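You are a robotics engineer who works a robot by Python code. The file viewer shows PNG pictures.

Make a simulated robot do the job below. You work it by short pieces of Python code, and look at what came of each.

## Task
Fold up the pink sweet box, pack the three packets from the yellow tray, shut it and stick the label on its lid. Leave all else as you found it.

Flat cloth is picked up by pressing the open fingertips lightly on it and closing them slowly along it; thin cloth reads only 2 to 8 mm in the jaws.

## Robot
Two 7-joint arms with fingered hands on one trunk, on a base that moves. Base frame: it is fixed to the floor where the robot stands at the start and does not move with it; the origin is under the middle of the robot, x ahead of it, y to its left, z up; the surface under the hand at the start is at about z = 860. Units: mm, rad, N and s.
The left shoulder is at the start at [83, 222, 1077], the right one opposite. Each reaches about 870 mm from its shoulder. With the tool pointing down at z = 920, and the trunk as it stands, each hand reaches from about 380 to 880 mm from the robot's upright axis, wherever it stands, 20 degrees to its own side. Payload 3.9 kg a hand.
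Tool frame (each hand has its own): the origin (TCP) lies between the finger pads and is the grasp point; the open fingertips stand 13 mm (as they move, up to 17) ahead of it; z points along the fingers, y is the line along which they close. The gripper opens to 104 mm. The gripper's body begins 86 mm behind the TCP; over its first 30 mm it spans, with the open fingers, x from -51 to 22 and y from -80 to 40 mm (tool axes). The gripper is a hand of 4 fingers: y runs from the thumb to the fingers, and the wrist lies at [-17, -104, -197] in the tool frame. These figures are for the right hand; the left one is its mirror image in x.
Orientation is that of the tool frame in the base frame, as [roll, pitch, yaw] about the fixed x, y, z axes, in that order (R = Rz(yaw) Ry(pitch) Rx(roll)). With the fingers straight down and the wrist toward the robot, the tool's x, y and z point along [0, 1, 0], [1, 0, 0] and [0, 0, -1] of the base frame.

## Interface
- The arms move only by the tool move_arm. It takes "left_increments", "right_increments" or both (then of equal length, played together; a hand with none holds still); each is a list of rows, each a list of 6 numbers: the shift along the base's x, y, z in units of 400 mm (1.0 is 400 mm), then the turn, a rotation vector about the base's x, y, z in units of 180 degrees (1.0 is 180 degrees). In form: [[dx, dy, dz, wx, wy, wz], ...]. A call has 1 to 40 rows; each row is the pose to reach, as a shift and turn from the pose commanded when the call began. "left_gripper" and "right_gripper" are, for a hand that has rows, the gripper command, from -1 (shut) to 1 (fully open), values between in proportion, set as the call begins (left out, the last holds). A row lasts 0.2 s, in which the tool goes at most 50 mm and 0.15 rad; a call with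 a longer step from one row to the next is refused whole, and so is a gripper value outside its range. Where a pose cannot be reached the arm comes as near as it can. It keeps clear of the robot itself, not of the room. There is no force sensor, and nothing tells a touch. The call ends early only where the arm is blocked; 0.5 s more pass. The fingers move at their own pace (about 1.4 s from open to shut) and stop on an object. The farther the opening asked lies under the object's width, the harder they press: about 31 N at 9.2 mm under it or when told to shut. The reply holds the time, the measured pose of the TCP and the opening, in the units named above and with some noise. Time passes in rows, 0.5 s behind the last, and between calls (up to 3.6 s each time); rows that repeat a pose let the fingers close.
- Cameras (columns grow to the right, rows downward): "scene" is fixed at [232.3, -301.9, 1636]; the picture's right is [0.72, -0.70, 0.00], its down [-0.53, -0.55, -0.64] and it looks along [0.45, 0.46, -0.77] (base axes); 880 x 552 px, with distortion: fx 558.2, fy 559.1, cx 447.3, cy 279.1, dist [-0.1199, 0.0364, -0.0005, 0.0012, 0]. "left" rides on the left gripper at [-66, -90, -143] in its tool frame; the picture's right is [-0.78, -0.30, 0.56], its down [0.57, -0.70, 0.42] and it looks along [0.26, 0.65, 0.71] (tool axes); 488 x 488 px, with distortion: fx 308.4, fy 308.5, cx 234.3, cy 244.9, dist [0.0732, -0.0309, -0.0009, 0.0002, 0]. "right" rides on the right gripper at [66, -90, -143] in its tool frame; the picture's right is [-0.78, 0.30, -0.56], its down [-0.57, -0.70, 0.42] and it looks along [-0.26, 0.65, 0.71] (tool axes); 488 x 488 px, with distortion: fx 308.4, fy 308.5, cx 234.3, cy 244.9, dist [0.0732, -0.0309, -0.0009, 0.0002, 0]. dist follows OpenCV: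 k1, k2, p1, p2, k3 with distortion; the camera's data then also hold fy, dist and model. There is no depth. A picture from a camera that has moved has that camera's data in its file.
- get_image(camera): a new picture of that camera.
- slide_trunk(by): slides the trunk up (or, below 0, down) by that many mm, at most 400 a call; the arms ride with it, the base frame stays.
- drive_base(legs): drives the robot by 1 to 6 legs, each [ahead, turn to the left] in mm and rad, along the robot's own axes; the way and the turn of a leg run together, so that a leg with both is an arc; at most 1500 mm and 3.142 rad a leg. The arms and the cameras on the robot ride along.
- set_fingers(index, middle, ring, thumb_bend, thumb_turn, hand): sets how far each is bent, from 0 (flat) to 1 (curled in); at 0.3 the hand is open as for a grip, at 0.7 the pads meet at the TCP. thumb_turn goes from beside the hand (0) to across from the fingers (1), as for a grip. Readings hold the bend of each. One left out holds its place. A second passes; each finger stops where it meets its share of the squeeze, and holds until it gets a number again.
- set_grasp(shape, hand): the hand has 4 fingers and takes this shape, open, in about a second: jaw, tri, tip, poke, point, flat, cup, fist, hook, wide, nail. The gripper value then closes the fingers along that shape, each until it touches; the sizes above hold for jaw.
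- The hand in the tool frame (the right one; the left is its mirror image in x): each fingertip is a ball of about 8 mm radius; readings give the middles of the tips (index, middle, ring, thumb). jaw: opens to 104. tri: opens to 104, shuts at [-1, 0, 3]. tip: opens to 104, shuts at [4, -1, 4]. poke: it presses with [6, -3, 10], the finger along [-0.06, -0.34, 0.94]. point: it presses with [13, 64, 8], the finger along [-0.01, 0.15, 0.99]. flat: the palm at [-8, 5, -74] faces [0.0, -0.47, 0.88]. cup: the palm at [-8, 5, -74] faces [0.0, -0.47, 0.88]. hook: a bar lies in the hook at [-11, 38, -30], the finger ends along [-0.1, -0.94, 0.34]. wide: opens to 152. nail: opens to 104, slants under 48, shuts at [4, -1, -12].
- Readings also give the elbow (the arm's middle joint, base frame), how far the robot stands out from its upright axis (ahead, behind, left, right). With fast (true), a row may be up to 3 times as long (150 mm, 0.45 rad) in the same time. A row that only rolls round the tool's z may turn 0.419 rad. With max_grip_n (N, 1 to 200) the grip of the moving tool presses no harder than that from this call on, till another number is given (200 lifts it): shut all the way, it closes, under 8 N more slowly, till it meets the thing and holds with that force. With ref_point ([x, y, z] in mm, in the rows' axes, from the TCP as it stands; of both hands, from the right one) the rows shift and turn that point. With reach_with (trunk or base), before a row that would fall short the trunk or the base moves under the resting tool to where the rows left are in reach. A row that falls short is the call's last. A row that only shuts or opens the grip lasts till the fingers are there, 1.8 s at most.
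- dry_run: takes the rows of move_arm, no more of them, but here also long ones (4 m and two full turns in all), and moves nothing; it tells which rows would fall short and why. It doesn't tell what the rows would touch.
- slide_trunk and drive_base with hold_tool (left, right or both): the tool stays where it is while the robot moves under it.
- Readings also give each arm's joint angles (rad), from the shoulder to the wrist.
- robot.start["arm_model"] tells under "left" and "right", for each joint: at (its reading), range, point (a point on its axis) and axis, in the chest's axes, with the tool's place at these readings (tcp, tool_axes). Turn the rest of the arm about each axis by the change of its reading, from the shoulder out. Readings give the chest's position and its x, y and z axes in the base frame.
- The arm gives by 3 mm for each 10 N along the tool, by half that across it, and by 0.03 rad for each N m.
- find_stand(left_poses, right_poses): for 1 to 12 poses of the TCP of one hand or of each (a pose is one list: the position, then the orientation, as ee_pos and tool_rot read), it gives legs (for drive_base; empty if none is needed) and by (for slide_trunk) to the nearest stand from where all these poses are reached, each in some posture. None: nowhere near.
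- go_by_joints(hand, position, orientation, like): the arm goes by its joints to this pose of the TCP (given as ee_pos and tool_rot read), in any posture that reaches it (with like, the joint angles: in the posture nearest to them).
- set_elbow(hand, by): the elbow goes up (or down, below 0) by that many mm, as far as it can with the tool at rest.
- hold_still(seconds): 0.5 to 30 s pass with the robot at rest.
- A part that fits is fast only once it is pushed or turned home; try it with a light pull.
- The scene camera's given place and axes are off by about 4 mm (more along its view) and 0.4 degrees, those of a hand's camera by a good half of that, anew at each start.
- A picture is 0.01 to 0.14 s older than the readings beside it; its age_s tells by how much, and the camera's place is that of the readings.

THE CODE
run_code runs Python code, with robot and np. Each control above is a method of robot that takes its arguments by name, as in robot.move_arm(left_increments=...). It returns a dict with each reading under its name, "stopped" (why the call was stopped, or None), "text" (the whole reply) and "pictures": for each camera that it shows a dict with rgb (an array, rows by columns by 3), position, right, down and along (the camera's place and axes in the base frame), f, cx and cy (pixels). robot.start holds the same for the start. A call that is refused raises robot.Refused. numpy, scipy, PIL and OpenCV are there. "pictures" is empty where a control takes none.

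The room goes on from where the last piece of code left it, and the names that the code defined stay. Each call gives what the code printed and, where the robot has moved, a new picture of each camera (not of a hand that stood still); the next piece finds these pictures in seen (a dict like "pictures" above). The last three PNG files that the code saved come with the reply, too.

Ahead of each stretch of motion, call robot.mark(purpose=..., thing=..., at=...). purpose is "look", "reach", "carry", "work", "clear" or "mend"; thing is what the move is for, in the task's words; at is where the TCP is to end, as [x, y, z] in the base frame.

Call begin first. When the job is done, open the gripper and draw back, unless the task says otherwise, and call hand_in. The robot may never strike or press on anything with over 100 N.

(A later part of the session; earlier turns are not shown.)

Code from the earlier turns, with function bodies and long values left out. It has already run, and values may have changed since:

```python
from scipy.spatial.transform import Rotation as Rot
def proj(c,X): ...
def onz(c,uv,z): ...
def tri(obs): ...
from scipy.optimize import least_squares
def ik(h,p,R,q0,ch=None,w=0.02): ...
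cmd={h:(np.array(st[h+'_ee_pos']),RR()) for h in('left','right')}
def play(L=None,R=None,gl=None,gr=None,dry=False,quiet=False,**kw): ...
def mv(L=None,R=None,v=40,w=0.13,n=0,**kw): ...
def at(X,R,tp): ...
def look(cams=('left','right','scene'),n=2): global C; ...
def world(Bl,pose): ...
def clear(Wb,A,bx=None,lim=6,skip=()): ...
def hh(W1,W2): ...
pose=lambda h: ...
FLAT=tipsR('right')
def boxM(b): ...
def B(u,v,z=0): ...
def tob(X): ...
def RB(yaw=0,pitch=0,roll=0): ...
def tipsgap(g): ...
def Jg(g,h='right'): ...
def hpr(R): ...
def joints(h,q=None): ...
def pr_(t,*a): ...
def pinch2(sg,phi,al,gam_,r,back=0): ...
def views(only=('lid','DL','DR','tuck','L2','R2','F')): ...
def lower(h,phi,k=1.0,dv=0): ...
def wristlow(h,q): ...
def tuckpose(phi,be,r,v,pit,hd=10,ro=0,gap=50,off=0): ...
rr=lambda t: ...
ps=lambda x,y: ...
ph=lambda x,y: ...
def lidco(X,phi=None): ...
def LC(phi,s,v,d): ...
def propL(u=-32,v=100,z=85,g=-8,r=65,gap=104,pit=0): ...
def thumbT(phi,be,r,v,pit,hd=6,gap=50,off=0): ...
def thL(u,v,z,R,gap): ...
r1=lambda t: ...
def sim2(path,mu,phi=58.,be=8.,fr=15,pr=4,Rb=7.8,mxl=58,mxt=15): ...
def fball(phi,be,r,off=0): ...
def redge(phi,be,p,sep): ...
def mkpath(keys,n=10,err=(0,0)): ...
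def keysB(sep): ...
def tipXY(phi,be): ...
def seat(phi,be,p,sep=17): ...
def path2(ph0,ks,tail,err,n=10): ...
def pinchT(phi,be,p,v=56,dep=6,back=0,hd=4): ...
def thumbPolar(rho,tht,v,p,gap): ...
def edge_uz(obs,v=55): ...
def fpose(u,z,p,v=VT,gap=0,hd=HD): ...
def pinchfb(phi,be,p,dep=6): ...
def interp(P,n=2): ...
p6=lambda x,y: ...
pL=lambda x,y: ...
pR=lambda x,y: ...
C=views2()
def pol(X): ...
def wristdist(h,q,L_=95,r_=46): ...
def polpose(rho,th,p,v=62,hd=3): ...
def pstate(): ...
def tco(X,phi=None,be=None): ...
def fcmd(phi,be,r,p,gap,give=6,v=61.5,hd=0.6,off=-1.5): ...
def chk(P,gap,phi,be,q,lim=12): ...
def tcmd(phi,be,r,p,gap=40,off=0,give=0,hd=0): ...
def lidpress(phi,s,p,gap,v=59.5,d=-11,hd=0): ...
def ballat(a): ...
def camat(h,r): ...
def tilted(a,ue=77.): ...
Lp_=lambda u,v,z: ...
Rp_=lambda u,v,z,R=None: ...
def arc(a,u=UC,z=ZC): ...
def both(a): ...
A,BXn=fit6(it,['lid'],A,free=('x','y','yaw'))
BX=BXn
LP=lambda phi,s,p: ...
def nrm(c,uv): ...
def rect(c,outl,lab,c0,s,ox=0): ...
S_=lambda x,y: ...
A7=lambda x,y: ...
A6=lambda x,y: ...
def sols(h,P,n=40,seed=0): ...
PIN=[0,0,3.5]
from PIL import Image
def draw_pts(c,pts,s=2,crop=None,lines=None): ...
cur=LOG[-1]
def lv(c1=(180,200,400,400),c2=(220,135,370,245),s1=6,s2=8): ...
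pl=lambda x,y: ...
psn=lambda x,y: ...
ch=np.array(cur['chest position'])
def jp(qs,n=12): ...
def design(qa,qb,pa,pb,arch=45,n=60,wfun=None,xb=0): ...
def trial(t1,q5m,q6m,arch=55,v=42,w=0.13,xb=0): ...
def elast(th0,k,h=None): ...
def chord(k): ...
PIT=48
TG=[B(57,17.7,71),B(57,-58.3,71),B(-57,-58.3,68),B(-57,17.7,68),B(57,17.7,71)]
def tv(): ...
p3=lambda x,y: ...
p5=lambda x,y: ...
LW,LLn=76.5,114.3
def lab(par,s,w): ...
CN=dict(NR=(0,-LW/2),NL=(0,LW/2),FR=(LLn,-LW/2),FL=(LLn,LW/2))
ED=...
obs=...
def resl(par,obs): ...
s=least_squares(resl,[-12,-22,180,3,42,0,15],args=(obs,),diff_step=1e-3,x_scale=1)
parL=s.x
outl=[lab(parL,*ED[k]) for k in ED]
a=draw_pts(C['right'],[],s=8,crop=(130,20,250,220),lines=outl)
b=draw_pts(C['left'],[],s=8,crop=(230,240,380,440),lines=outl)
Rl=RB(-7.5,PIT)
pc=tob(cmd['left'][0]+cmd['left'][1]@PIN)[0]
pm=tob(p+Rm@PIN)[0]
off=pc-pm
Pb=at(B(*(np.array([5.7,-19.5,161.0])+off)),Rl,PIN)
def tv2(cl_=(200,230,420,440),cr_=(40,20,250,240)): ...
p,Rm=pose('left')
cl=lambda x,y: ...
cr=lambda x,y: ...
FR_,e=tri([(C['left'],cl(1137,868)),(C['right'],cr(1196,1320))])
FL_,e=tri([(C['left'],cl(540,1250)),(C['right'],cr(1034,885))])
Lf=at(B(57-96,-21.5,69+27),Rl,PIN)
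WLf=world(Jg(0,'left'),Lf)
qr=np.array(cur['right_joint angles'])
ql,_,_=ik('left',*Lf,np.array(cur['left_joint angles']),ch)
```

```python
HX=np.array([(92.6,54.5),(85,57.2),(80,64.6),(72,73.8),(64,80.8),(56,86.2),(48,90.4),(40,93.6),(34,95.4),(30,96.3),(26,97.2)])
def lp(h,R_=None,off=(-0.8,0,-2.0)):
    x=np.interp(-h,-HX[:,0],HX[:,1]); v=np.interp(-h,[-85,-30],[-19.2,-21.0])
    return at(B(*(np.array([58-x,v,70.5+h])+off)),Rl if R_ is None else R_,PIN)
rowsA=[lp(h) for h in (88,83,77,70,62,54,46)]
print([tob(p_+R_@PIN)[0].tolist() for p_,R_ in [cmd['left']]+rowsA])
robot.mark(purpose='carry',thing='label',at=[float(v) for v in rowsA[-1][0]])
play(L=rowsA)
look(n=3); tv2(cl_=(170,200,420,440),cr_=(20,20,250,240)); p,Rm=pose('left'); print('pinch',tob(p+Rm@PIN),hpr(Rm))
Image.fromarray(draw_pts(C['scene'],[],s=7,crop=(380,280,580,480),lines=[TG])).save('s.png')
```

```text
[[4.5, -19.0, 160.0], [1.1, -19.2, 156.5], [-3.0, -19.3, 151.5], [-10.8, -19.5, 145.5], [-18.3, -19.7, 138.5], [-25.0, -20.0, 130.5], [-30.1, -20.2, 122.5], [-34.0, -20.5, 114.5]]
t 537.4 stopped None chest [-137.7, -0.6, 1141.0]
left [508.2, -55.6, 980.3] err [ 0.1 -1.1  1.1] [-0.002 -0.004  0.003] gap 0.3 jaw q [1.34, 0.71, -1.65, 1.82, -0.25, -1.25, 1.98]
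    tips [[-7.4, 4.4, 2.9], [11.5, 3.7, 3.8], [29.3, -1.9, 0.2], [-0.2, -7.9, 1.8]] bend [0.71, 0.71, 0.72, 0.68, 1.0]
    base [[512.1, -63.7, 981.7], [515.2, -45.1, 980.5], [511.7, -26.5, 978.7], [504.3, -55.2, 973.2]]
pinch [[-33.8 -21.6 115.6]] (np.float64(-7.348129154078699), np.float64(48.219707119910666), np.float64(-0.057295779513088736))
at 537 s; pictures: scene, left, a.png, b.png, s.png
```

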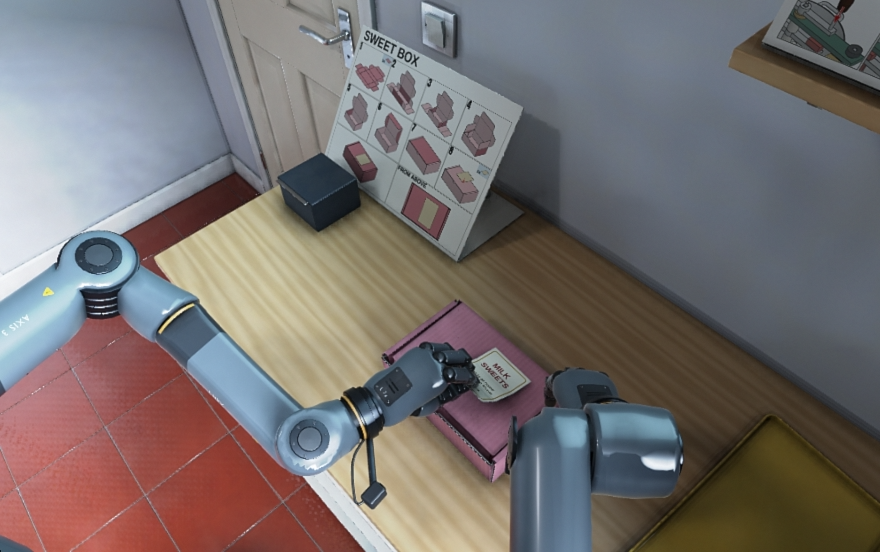

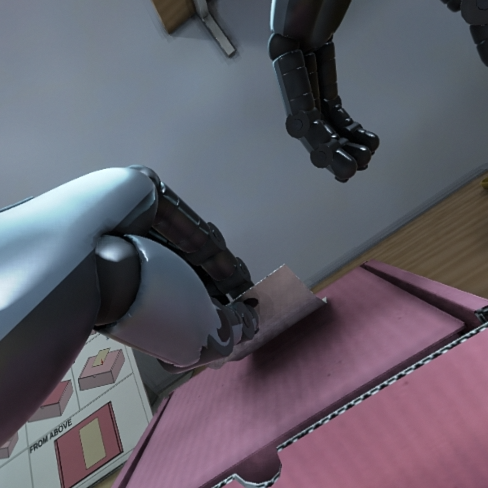

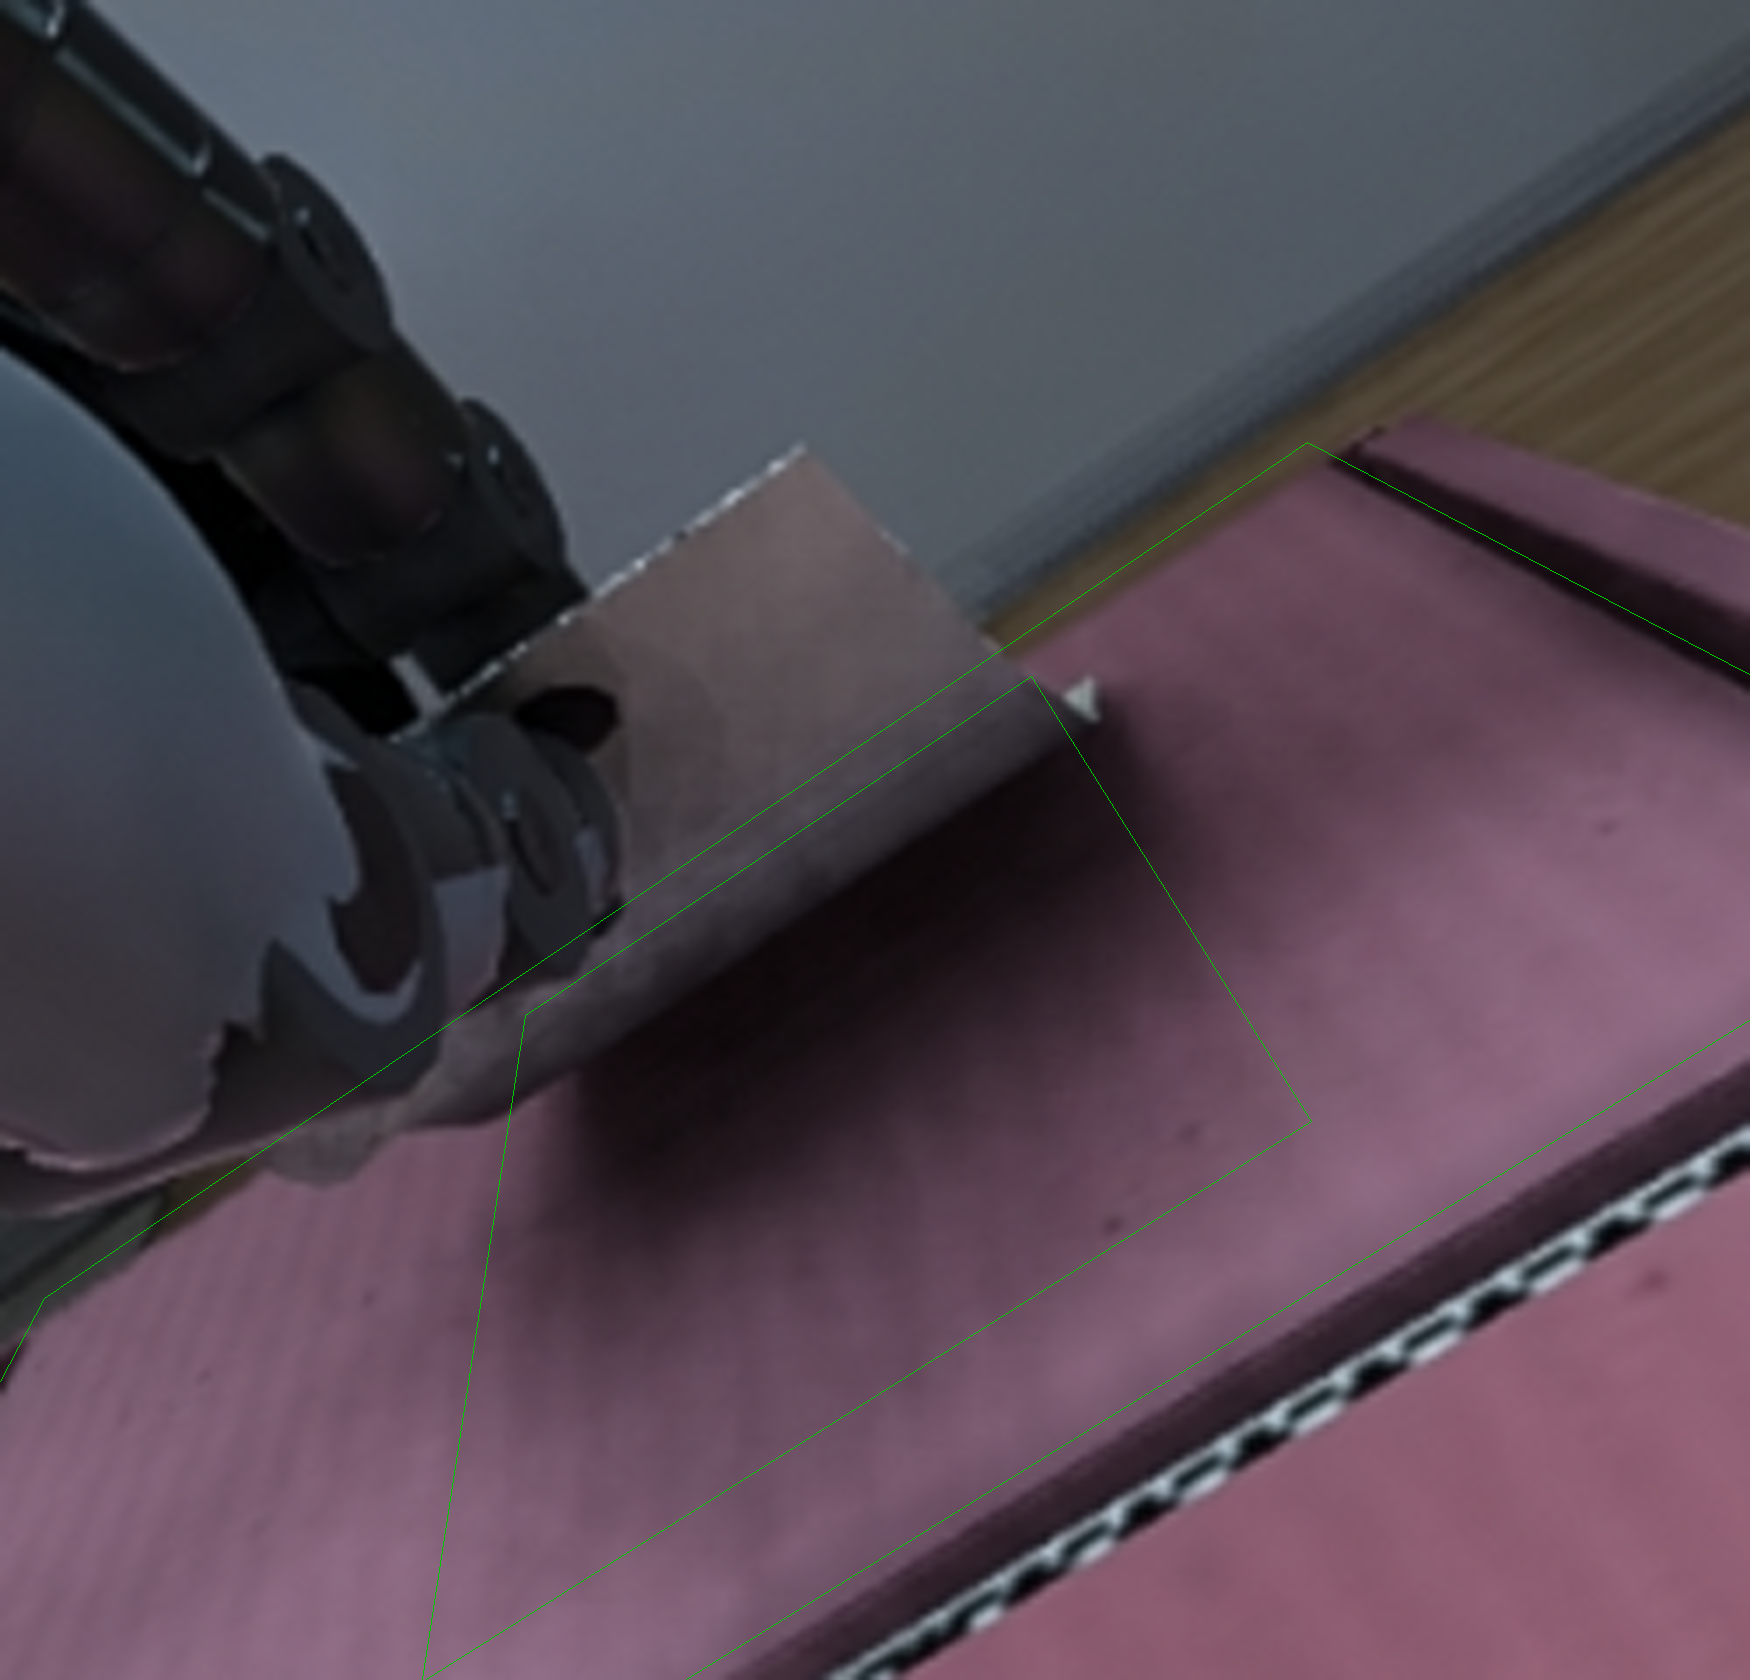

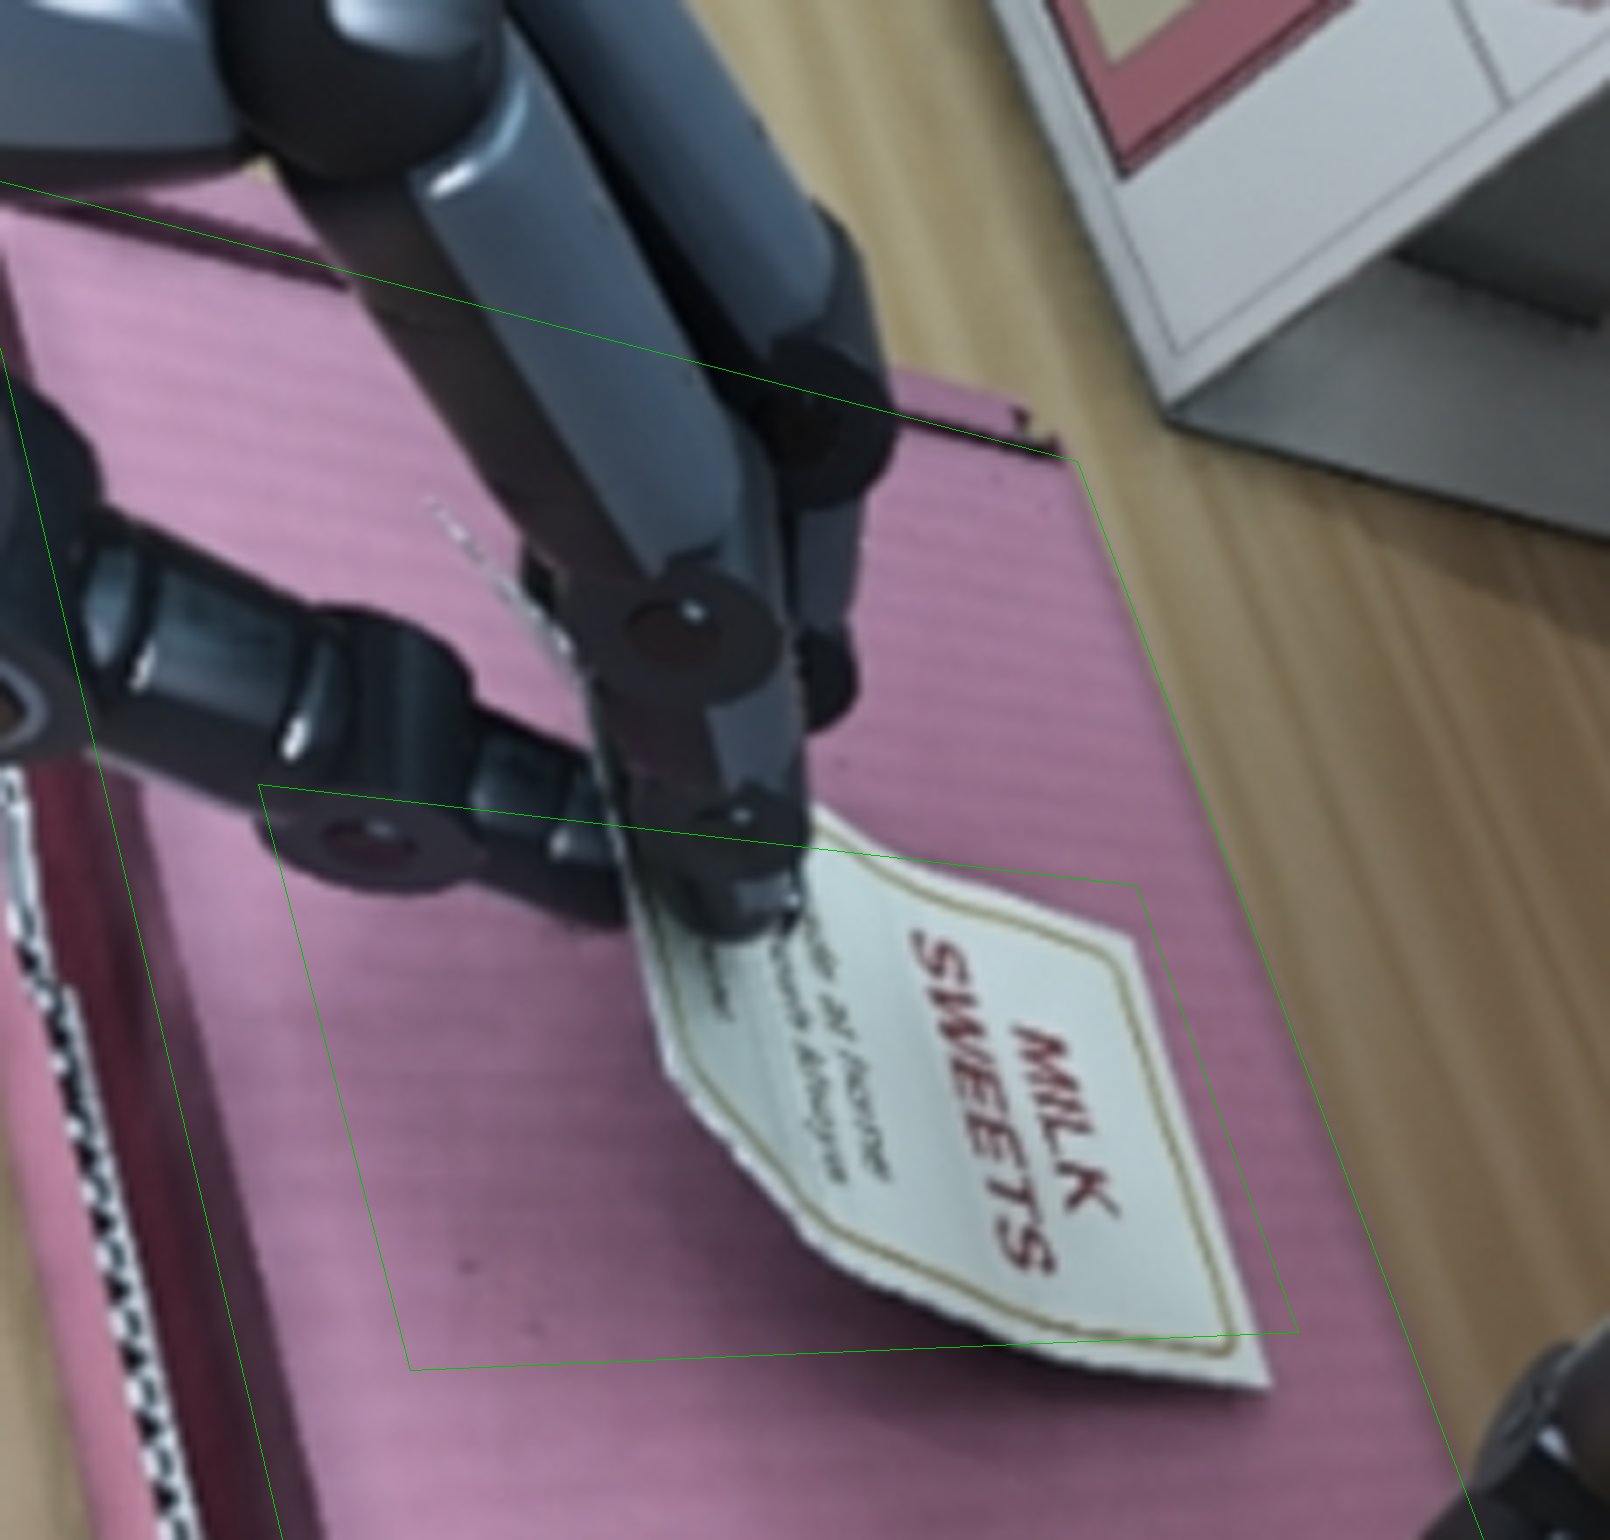

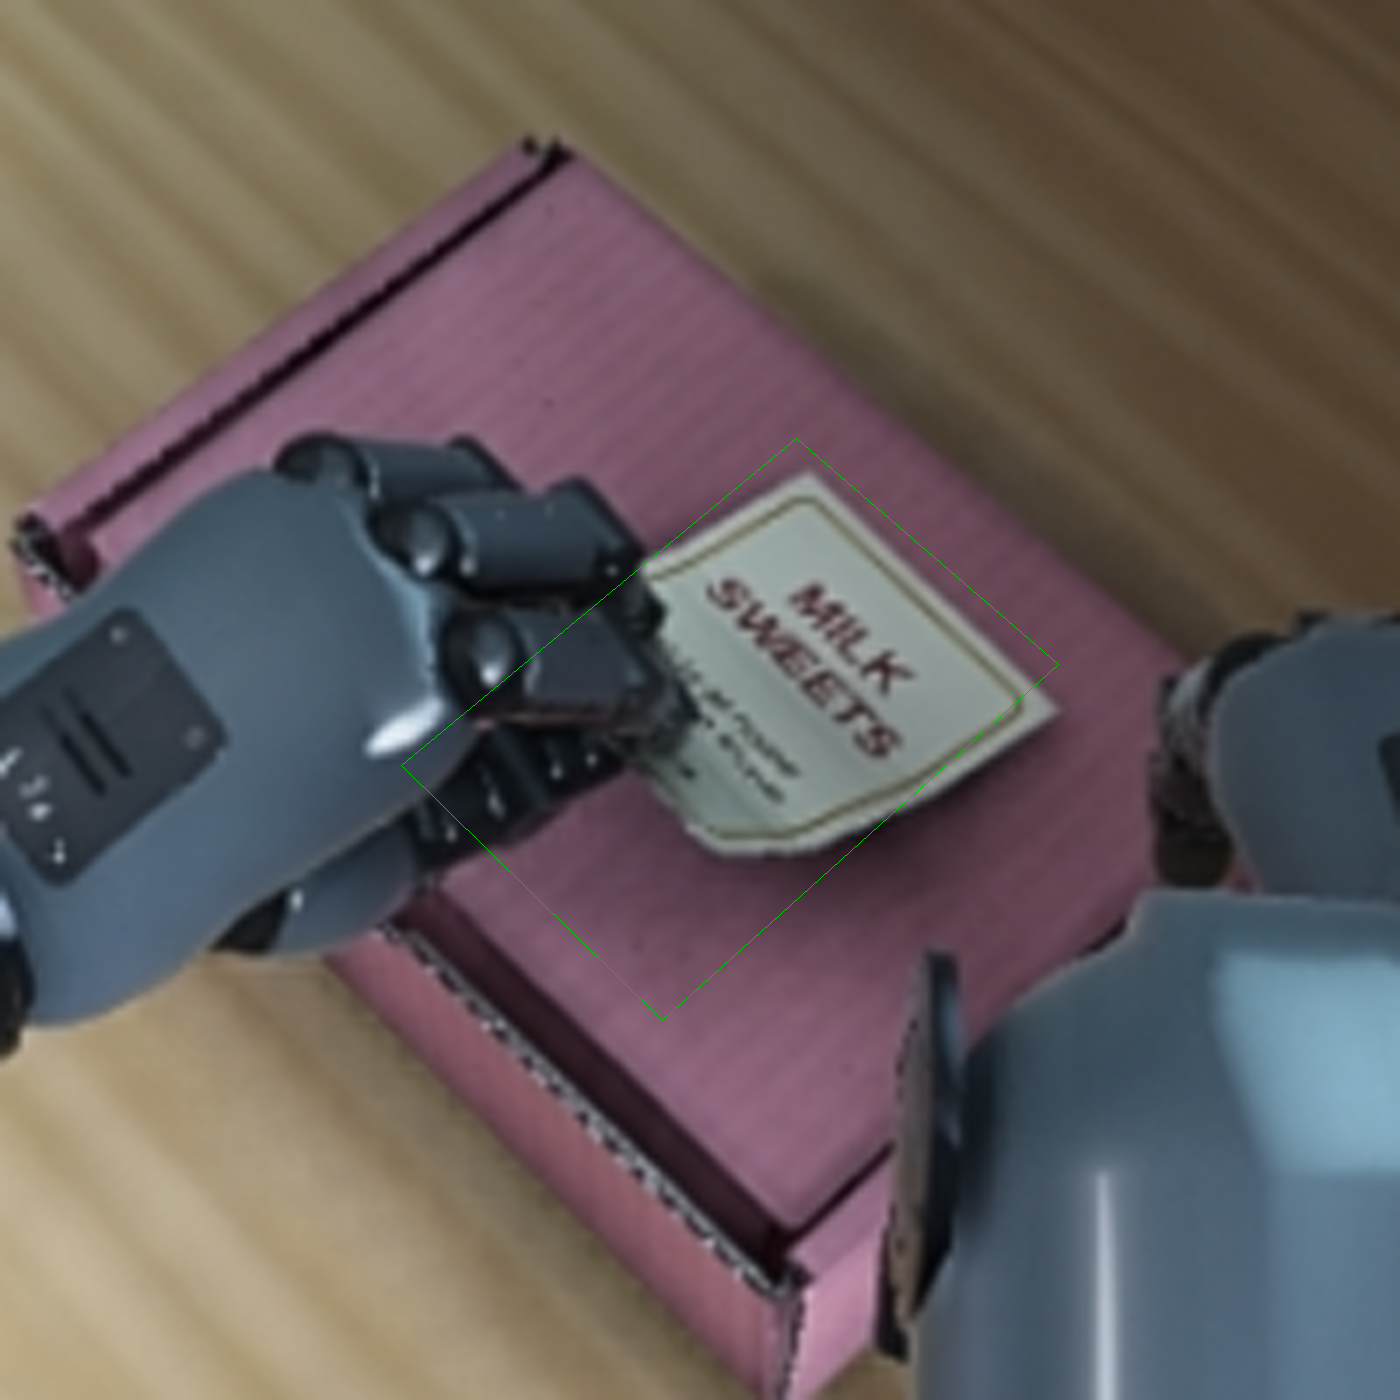

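```python
cl=lambda x,y:((x+.5)/7-.5+170,(y+.5)/7-.5+200); cr=lambda x,y:((x+.5)/7-.5+20,(y+.5)/7-.5+20); cs_=lambda x,y:((x+.5)/7-.5+380,(y+.5)/7-.5+280)
zl=862.4+70.5
for k,a,b in[('FL',(1133,940),(811,473)),('FR',(1272,1388),(1060,711))]:
    print(k,tob(onz(C['right'],cr(*a),zl)),tob(onz(C['scene'],cs_(*b),zl)))
X,e=tri([(C['left'],cl(1090,677)),(C['right'],cr(1272,1388)),(C['scene'],cs_(1060,711))]); print('FR',tob(X),e)
X,e=tri([(C['left'],cl(803,447)),(C['right'],cr(668,1075)),(C['scene'],cs_(716,853))]); print('NR',tob(X),e)
# lid corners in the same pictures
print('lid FL far',tob(onz(C['right'],cr(1066,462),zl)),tob(onz(C['scene'],cs_(575,160),zl)),'near right',tob(onz(C['scene'],cs_(790,1235),zl-2.5)))
```

```text
FL [[53.4  7.9 70.5]] [[53.3  9.4 70.5]]
FR [[ 49.6 -66.6  70.5]] [[ 49.4 -65.7  70.5]]
FR [[ 51.  -64.8  68.4]] [1.0, 0.7, 0.6]
NR [[-45.7 -57.9 123.3]] [0.7, 0.3, 0.5]
lid FL far [[ 74.1 102.8  70.5]] [[ 74.2 104.5  70.5]] near right [[ -70.1 -106.2   68. ]]
at 537 s; pictures: none, as the robot has not moved
```

```python
Rl2=RB(-3.0,PIT)
Pl1=at(B(-33.5,-20.0,108),RB(-4.5,PIT),PIN); Pl2=at(B(-35.5,-20.0,69+28.5-1.5),Rl2,PIN)
print(clear(world(Jg(0,'left'),Pl2),A,lim=20),clear(world(Jg(14,'left'),Pl2),A,lim=20))
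robot.mark(purpose='carry',thing='label',at=[float(v) for v in Pl2[0]])
mv(L=[Pl1,Pl2],n=4)
look(n=3); tv2(cl_=(170,200,420,440),cr_=(20,20,250,240)); p,Rm=pose('left'); print('pinch',tob(p+Rm@PIN),hpr(Rm))
Image.fromarray(draw_pts(C['scene'],[],s=7,crop=(380,280,580,480),lines=[TG])).save('s.png')
```

```text
{'F': ('thumb2', 17.4), 'lid': ('thumbT', 12.2), 'tuck': ('thumb2', 14.1)} {'F': ('thumb2', 10.8), 'lid': ('thumbT', 6.7), 'tuck': ('thumb2', 8.4)}
t 538.6 stopped None chest [-137.7, -0.7, 1140.9]
left [506.6, -53.7, 962.8] err [0.  0.4 2.1] [-0.003 -0.001  0.004] gap 0.3 jaw q [1.3, 0.65, -1.65, 1.78, -0.25, -1.35, 1.98]
    tips [[-6.9, 3.7, 3.0], [10.5, 3.7, 3.6], [29.3, -1.9, 0.2], [-0.2, -7.9, 1.8]] bend [0.71, 0.71, 0.72, 0.68, 1.0]
    base [[510.8, -60.9, 963.6], [512.6, -43.6, 963.1], [507.8, -24.4, 961.2], [502.7, -53.6, 955.7]]
pinch [[-35.5 -19.5  98.1]] (np.float64(-2.764466793032113), np.float64(48.04781978137142), np.float64(-0.17188733853924076))
at 539 s; pictures: scene, left, a.png, b.png, s.png
```

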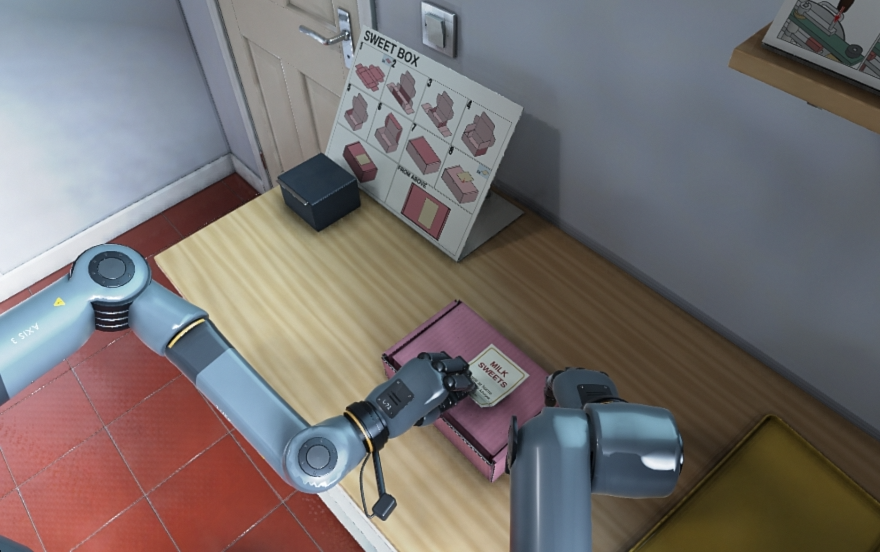

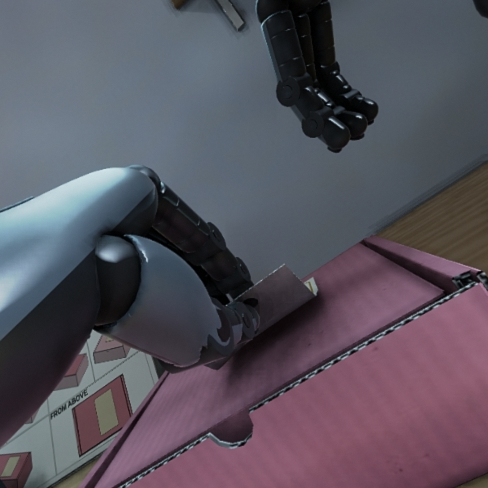

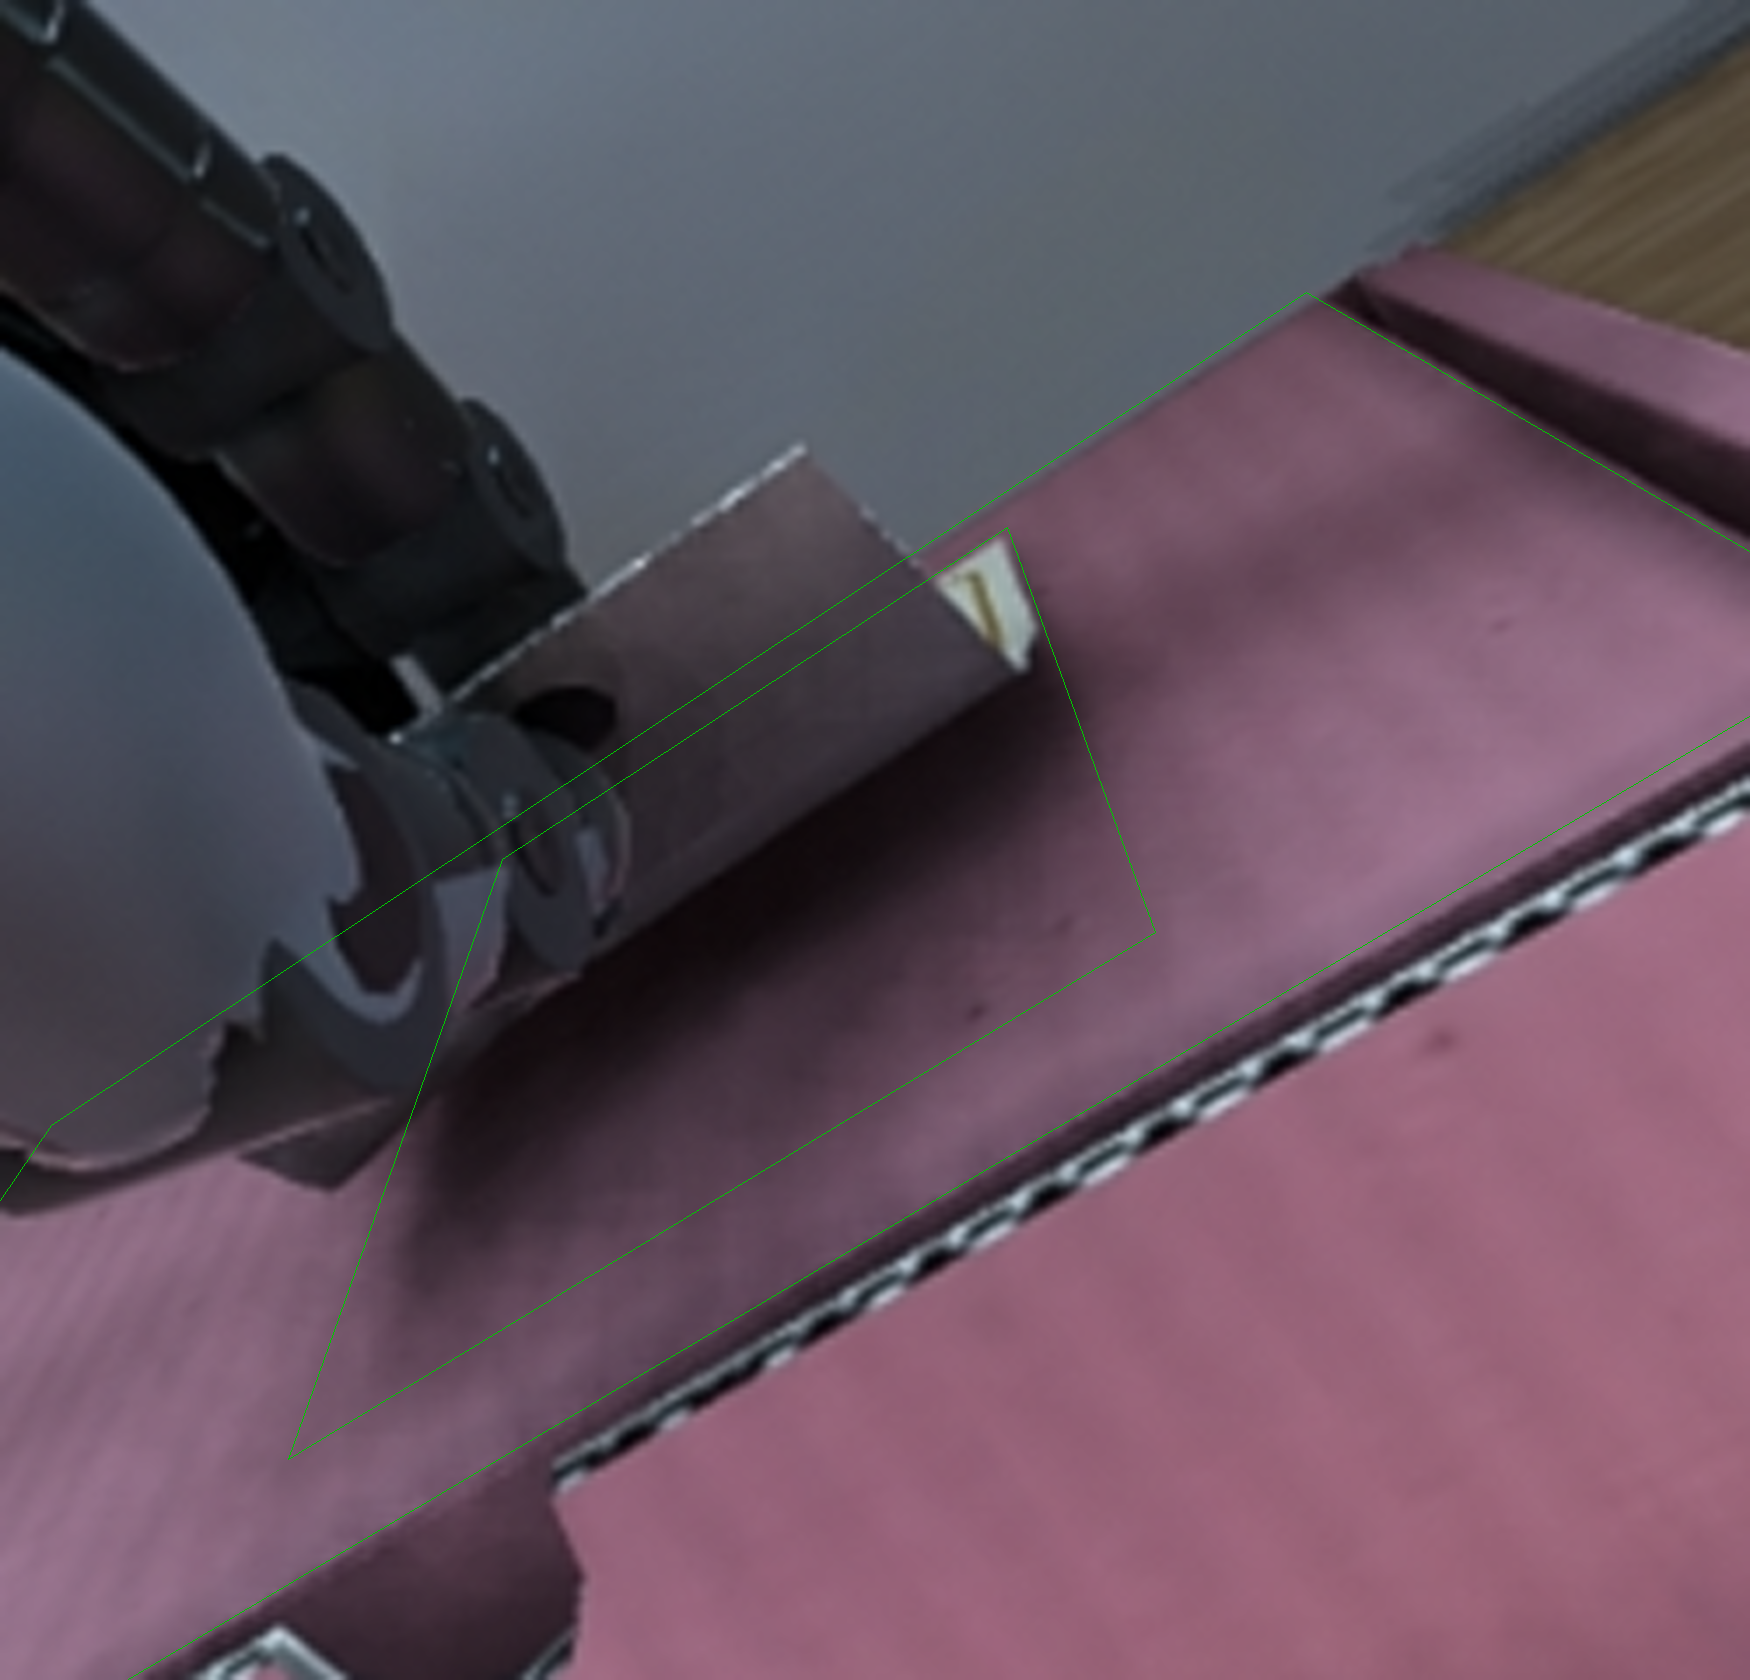

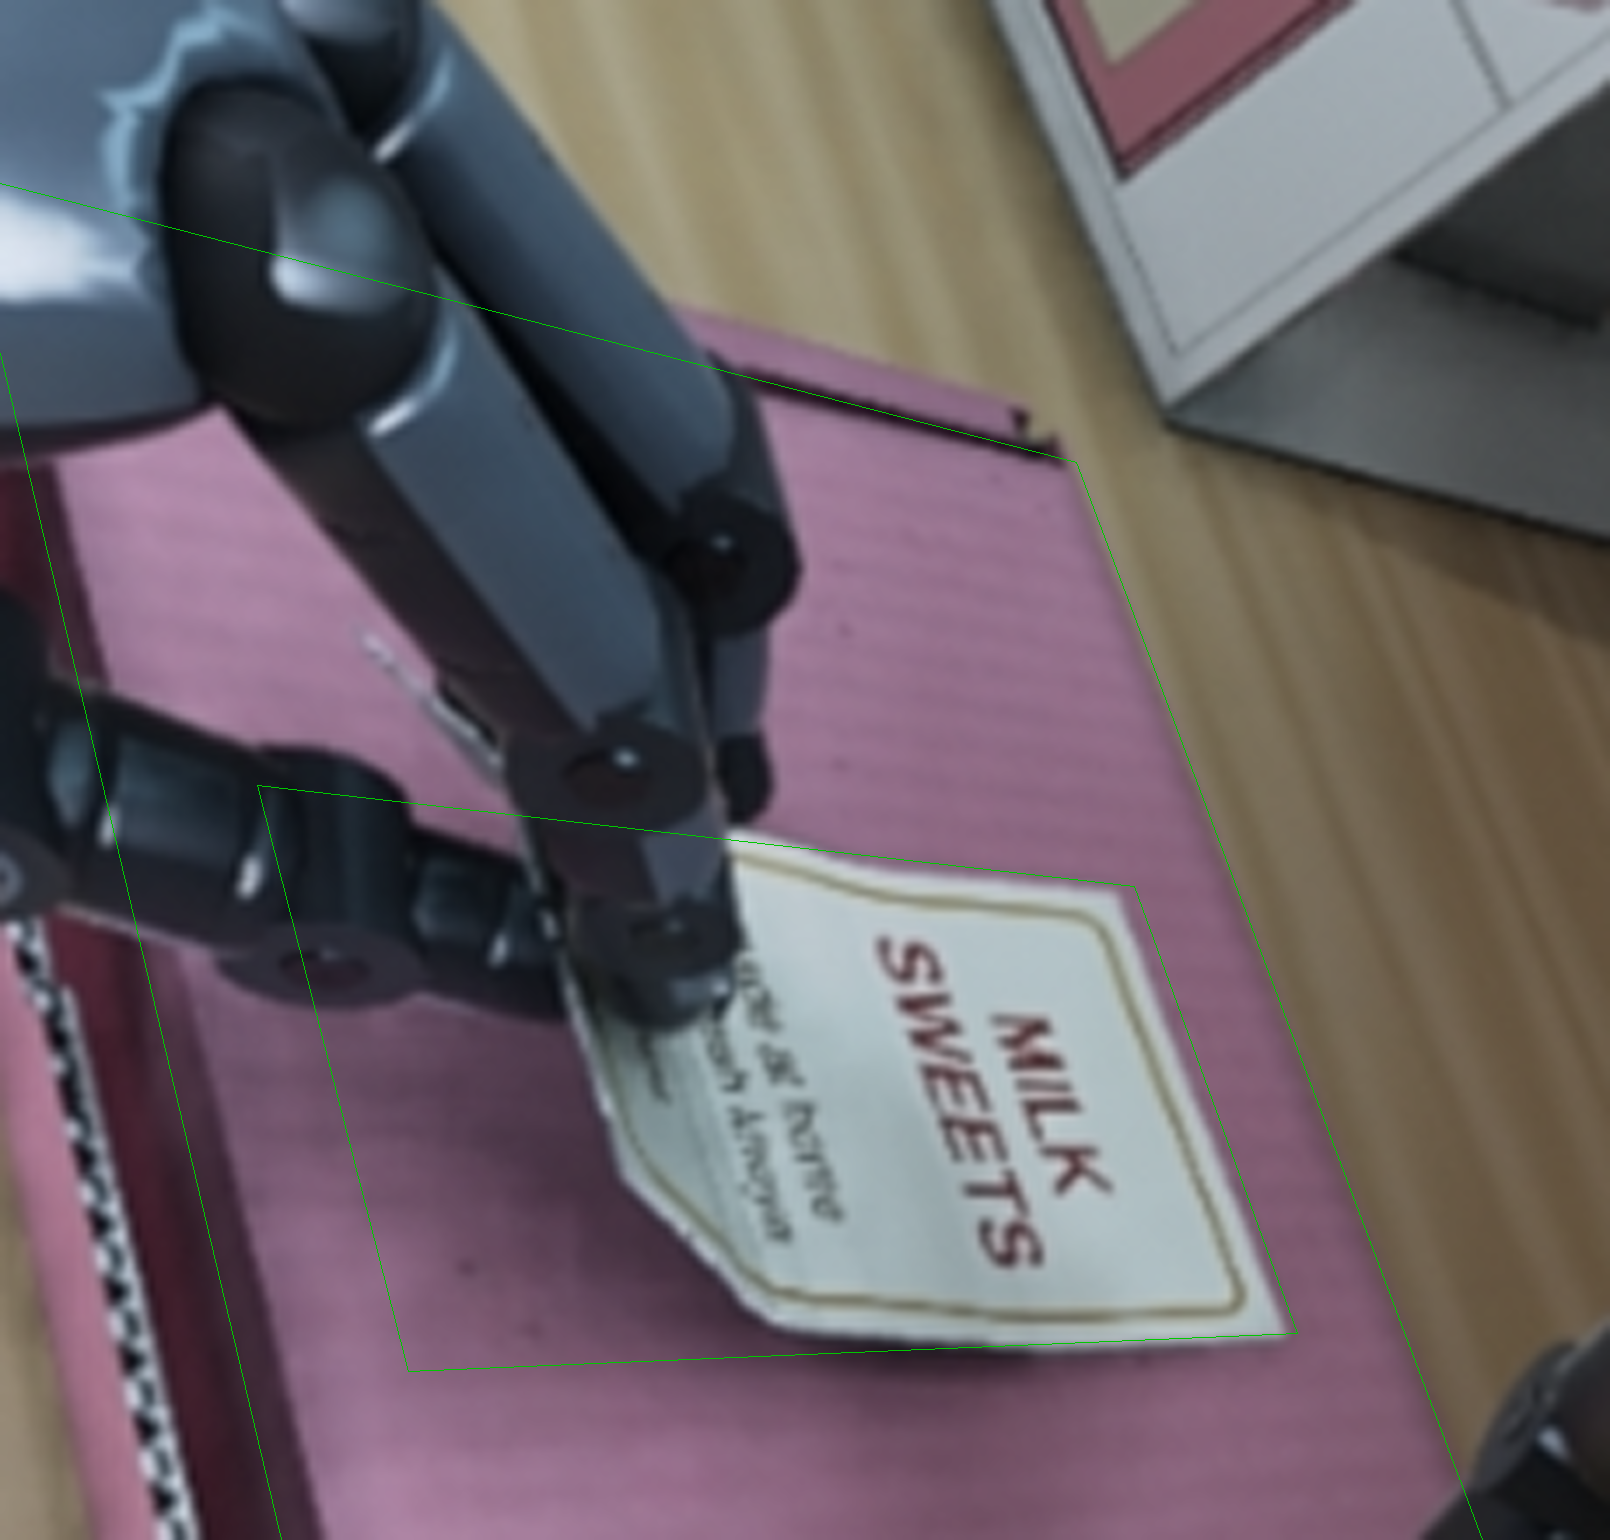

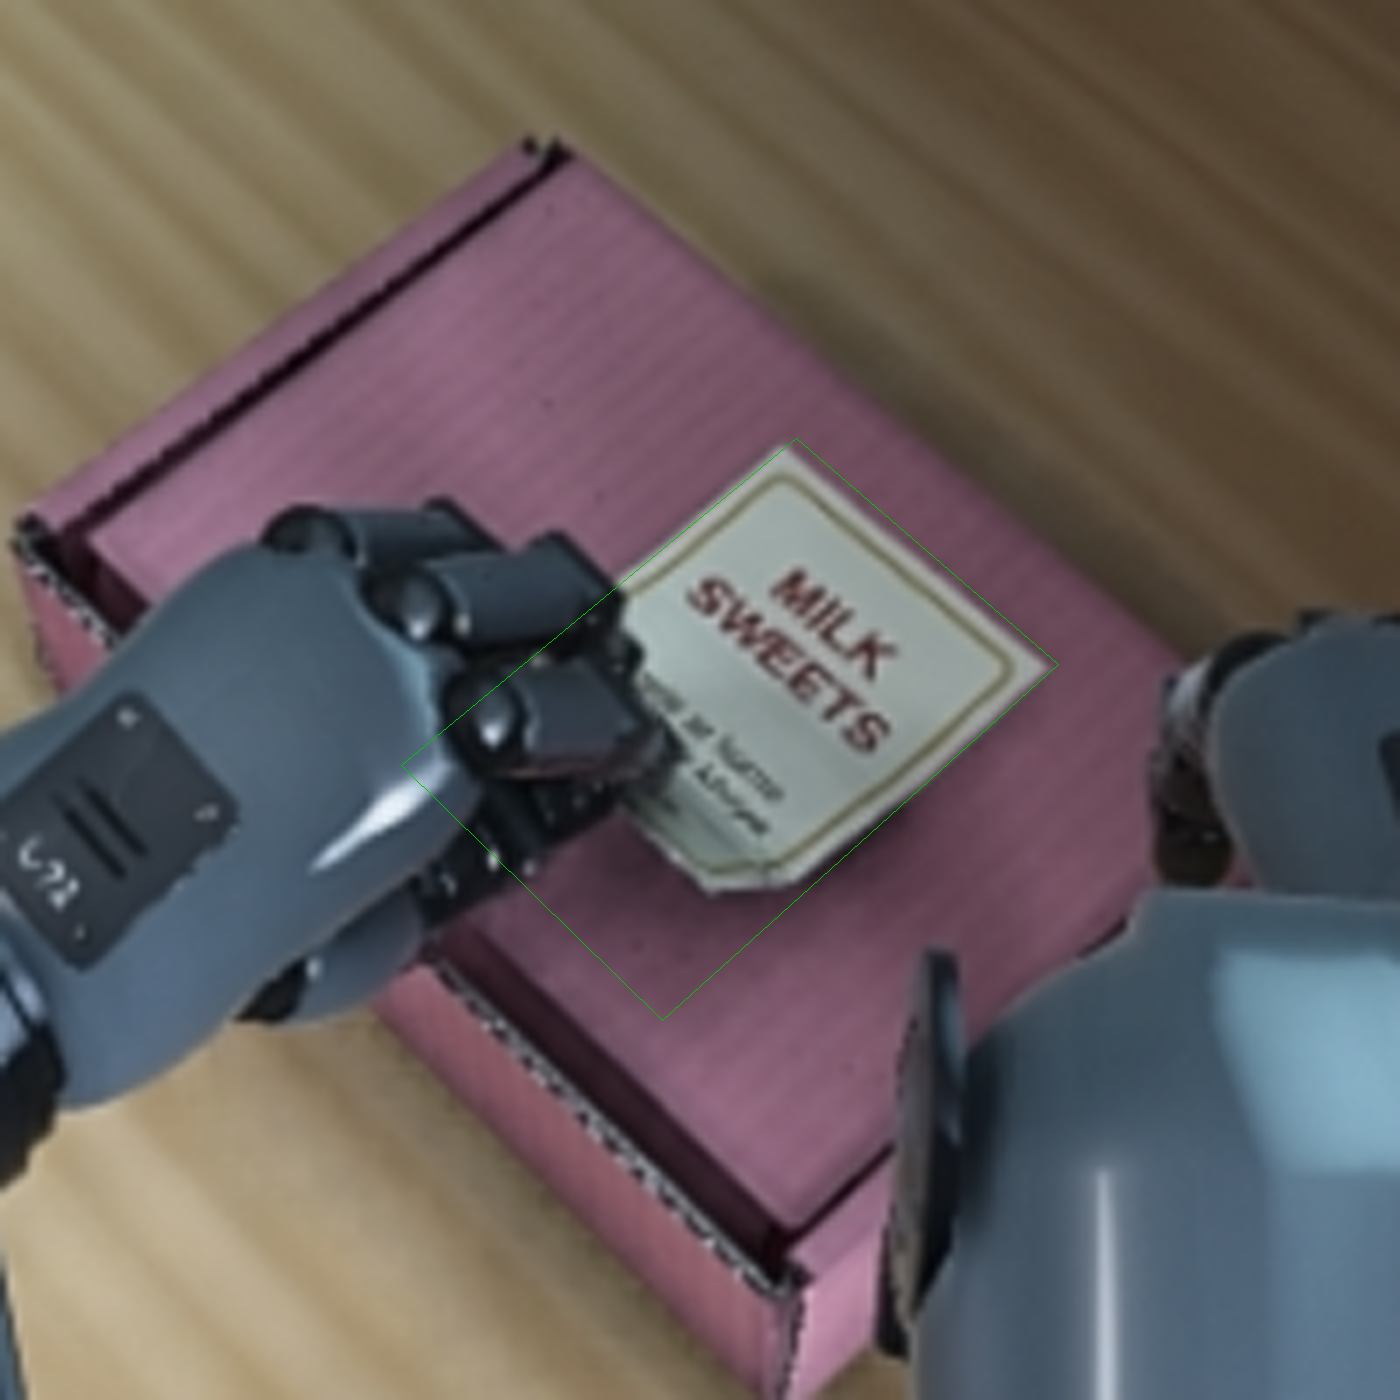

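```python
WLn=world(Jg(0,'left'),pose('left'))
qr=np.array(cur['right_joint angles'])
for hd,pt,rl in[(10,-10,0),(10,-10,5),(10,-10,-5),(5,-14,-5),(15,-12,-5)]:
    Rr=RB(hd,pt,rl); tp=tipsgap(4)[1]; Pr=at(B(40,-20.3,79),Rr,tp); q,e1,e2=ik('right',*Pr,qr,ch)
    print(hd,pt,rl,q.round(2),round(e1,1),hh(WLn,world(Jg(4,'right'),Pr)),tob(tipsgap(4)@Rr.T+Pr[0]).tolist(),joints('right',q)[1][[3,5]].round().tolist())
print(joints('left')[1][[3,5]].round()); print(FLAT)
```

```text
10 -10 0 [ 1.4   0.62 -1.2   1.27  1.16 -1.25  0.83] 0.0 ('middle2', 'thumb1', 11.4) [[36.8, -2.4, 79.0], [40.0, -20.3, 79.0], [44.0, -39.1, 82.9], [18.7, -12.9, 83.6]] [[233.0, -292.0, 1139.0], [510.0, -75.0, 1160.0]]
10 -10 5 [ 1.37  0.65 -1.17  1.29  1.21 -1.2   0.81] 0.0 ('middle2', 'thumb1', 13.0) [[36.9, -2.5, 80.6], [40.0, -20.3, 79.0], [44.1, -39.3, 81.3], [18.8, -13.3, 84.5]] [[230.0, -303.0, 1136.0], [513.0, -94.0, 1159.0]]
10 -10 -5 [ 1.42  0.58 -1.24  1.25  1.11 -1.29  0.83] 0.0 ('middle2', 'thumb1', 10.3) [[36.9, -2.5, 77.4], [40.0, -20.3, 79.0], [43.9, -38.7, 84.6], [18.6, -12.5, 82.6]] [[236.0, -280.0, 1142.0], [507.0, -57.0, 1160.0]]
5 -14 -5 [ 1.47  0.52 -1.26  1.13  1.19 -1.35  0.86] 0.0 ('middle2', 'thumb1', 15.1) [[38.4, -2.2, 77.4], [40.0, -20.3, 79.0], [42.6, -38.9, 84.5], [19.7, -10.6, 84.0]] [[240.0, -258.0, 1150.0], [523.0, -48.0, 1165.0]]
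15 -12 -5 [ 1.44  0.58 -1.24  1.22  1.18 -1.28  0.71] 0.0 ('middle2', 'thumb1', 11.3) [[35.3, -2.8, 77.4], [40.0, -20.3, 79.0], [45.7, -38.2, 84.6], [18.2, -14.3, 83.3]] [[237.0, -277.0, 1146.0], [515.0, -61.0, 1162.0]]
[[ 223.  308. 1103.]
 [ 294.  -20. 1015.]]
[[ 16.2  94.9 -23.5]
 [-10.6 106.  -18.8]
 [-38.6  96.4 -24.5]
 [ 42.1  55.7 -46.9]]
at 539 s; pictures: none, as the robot has not moved
```

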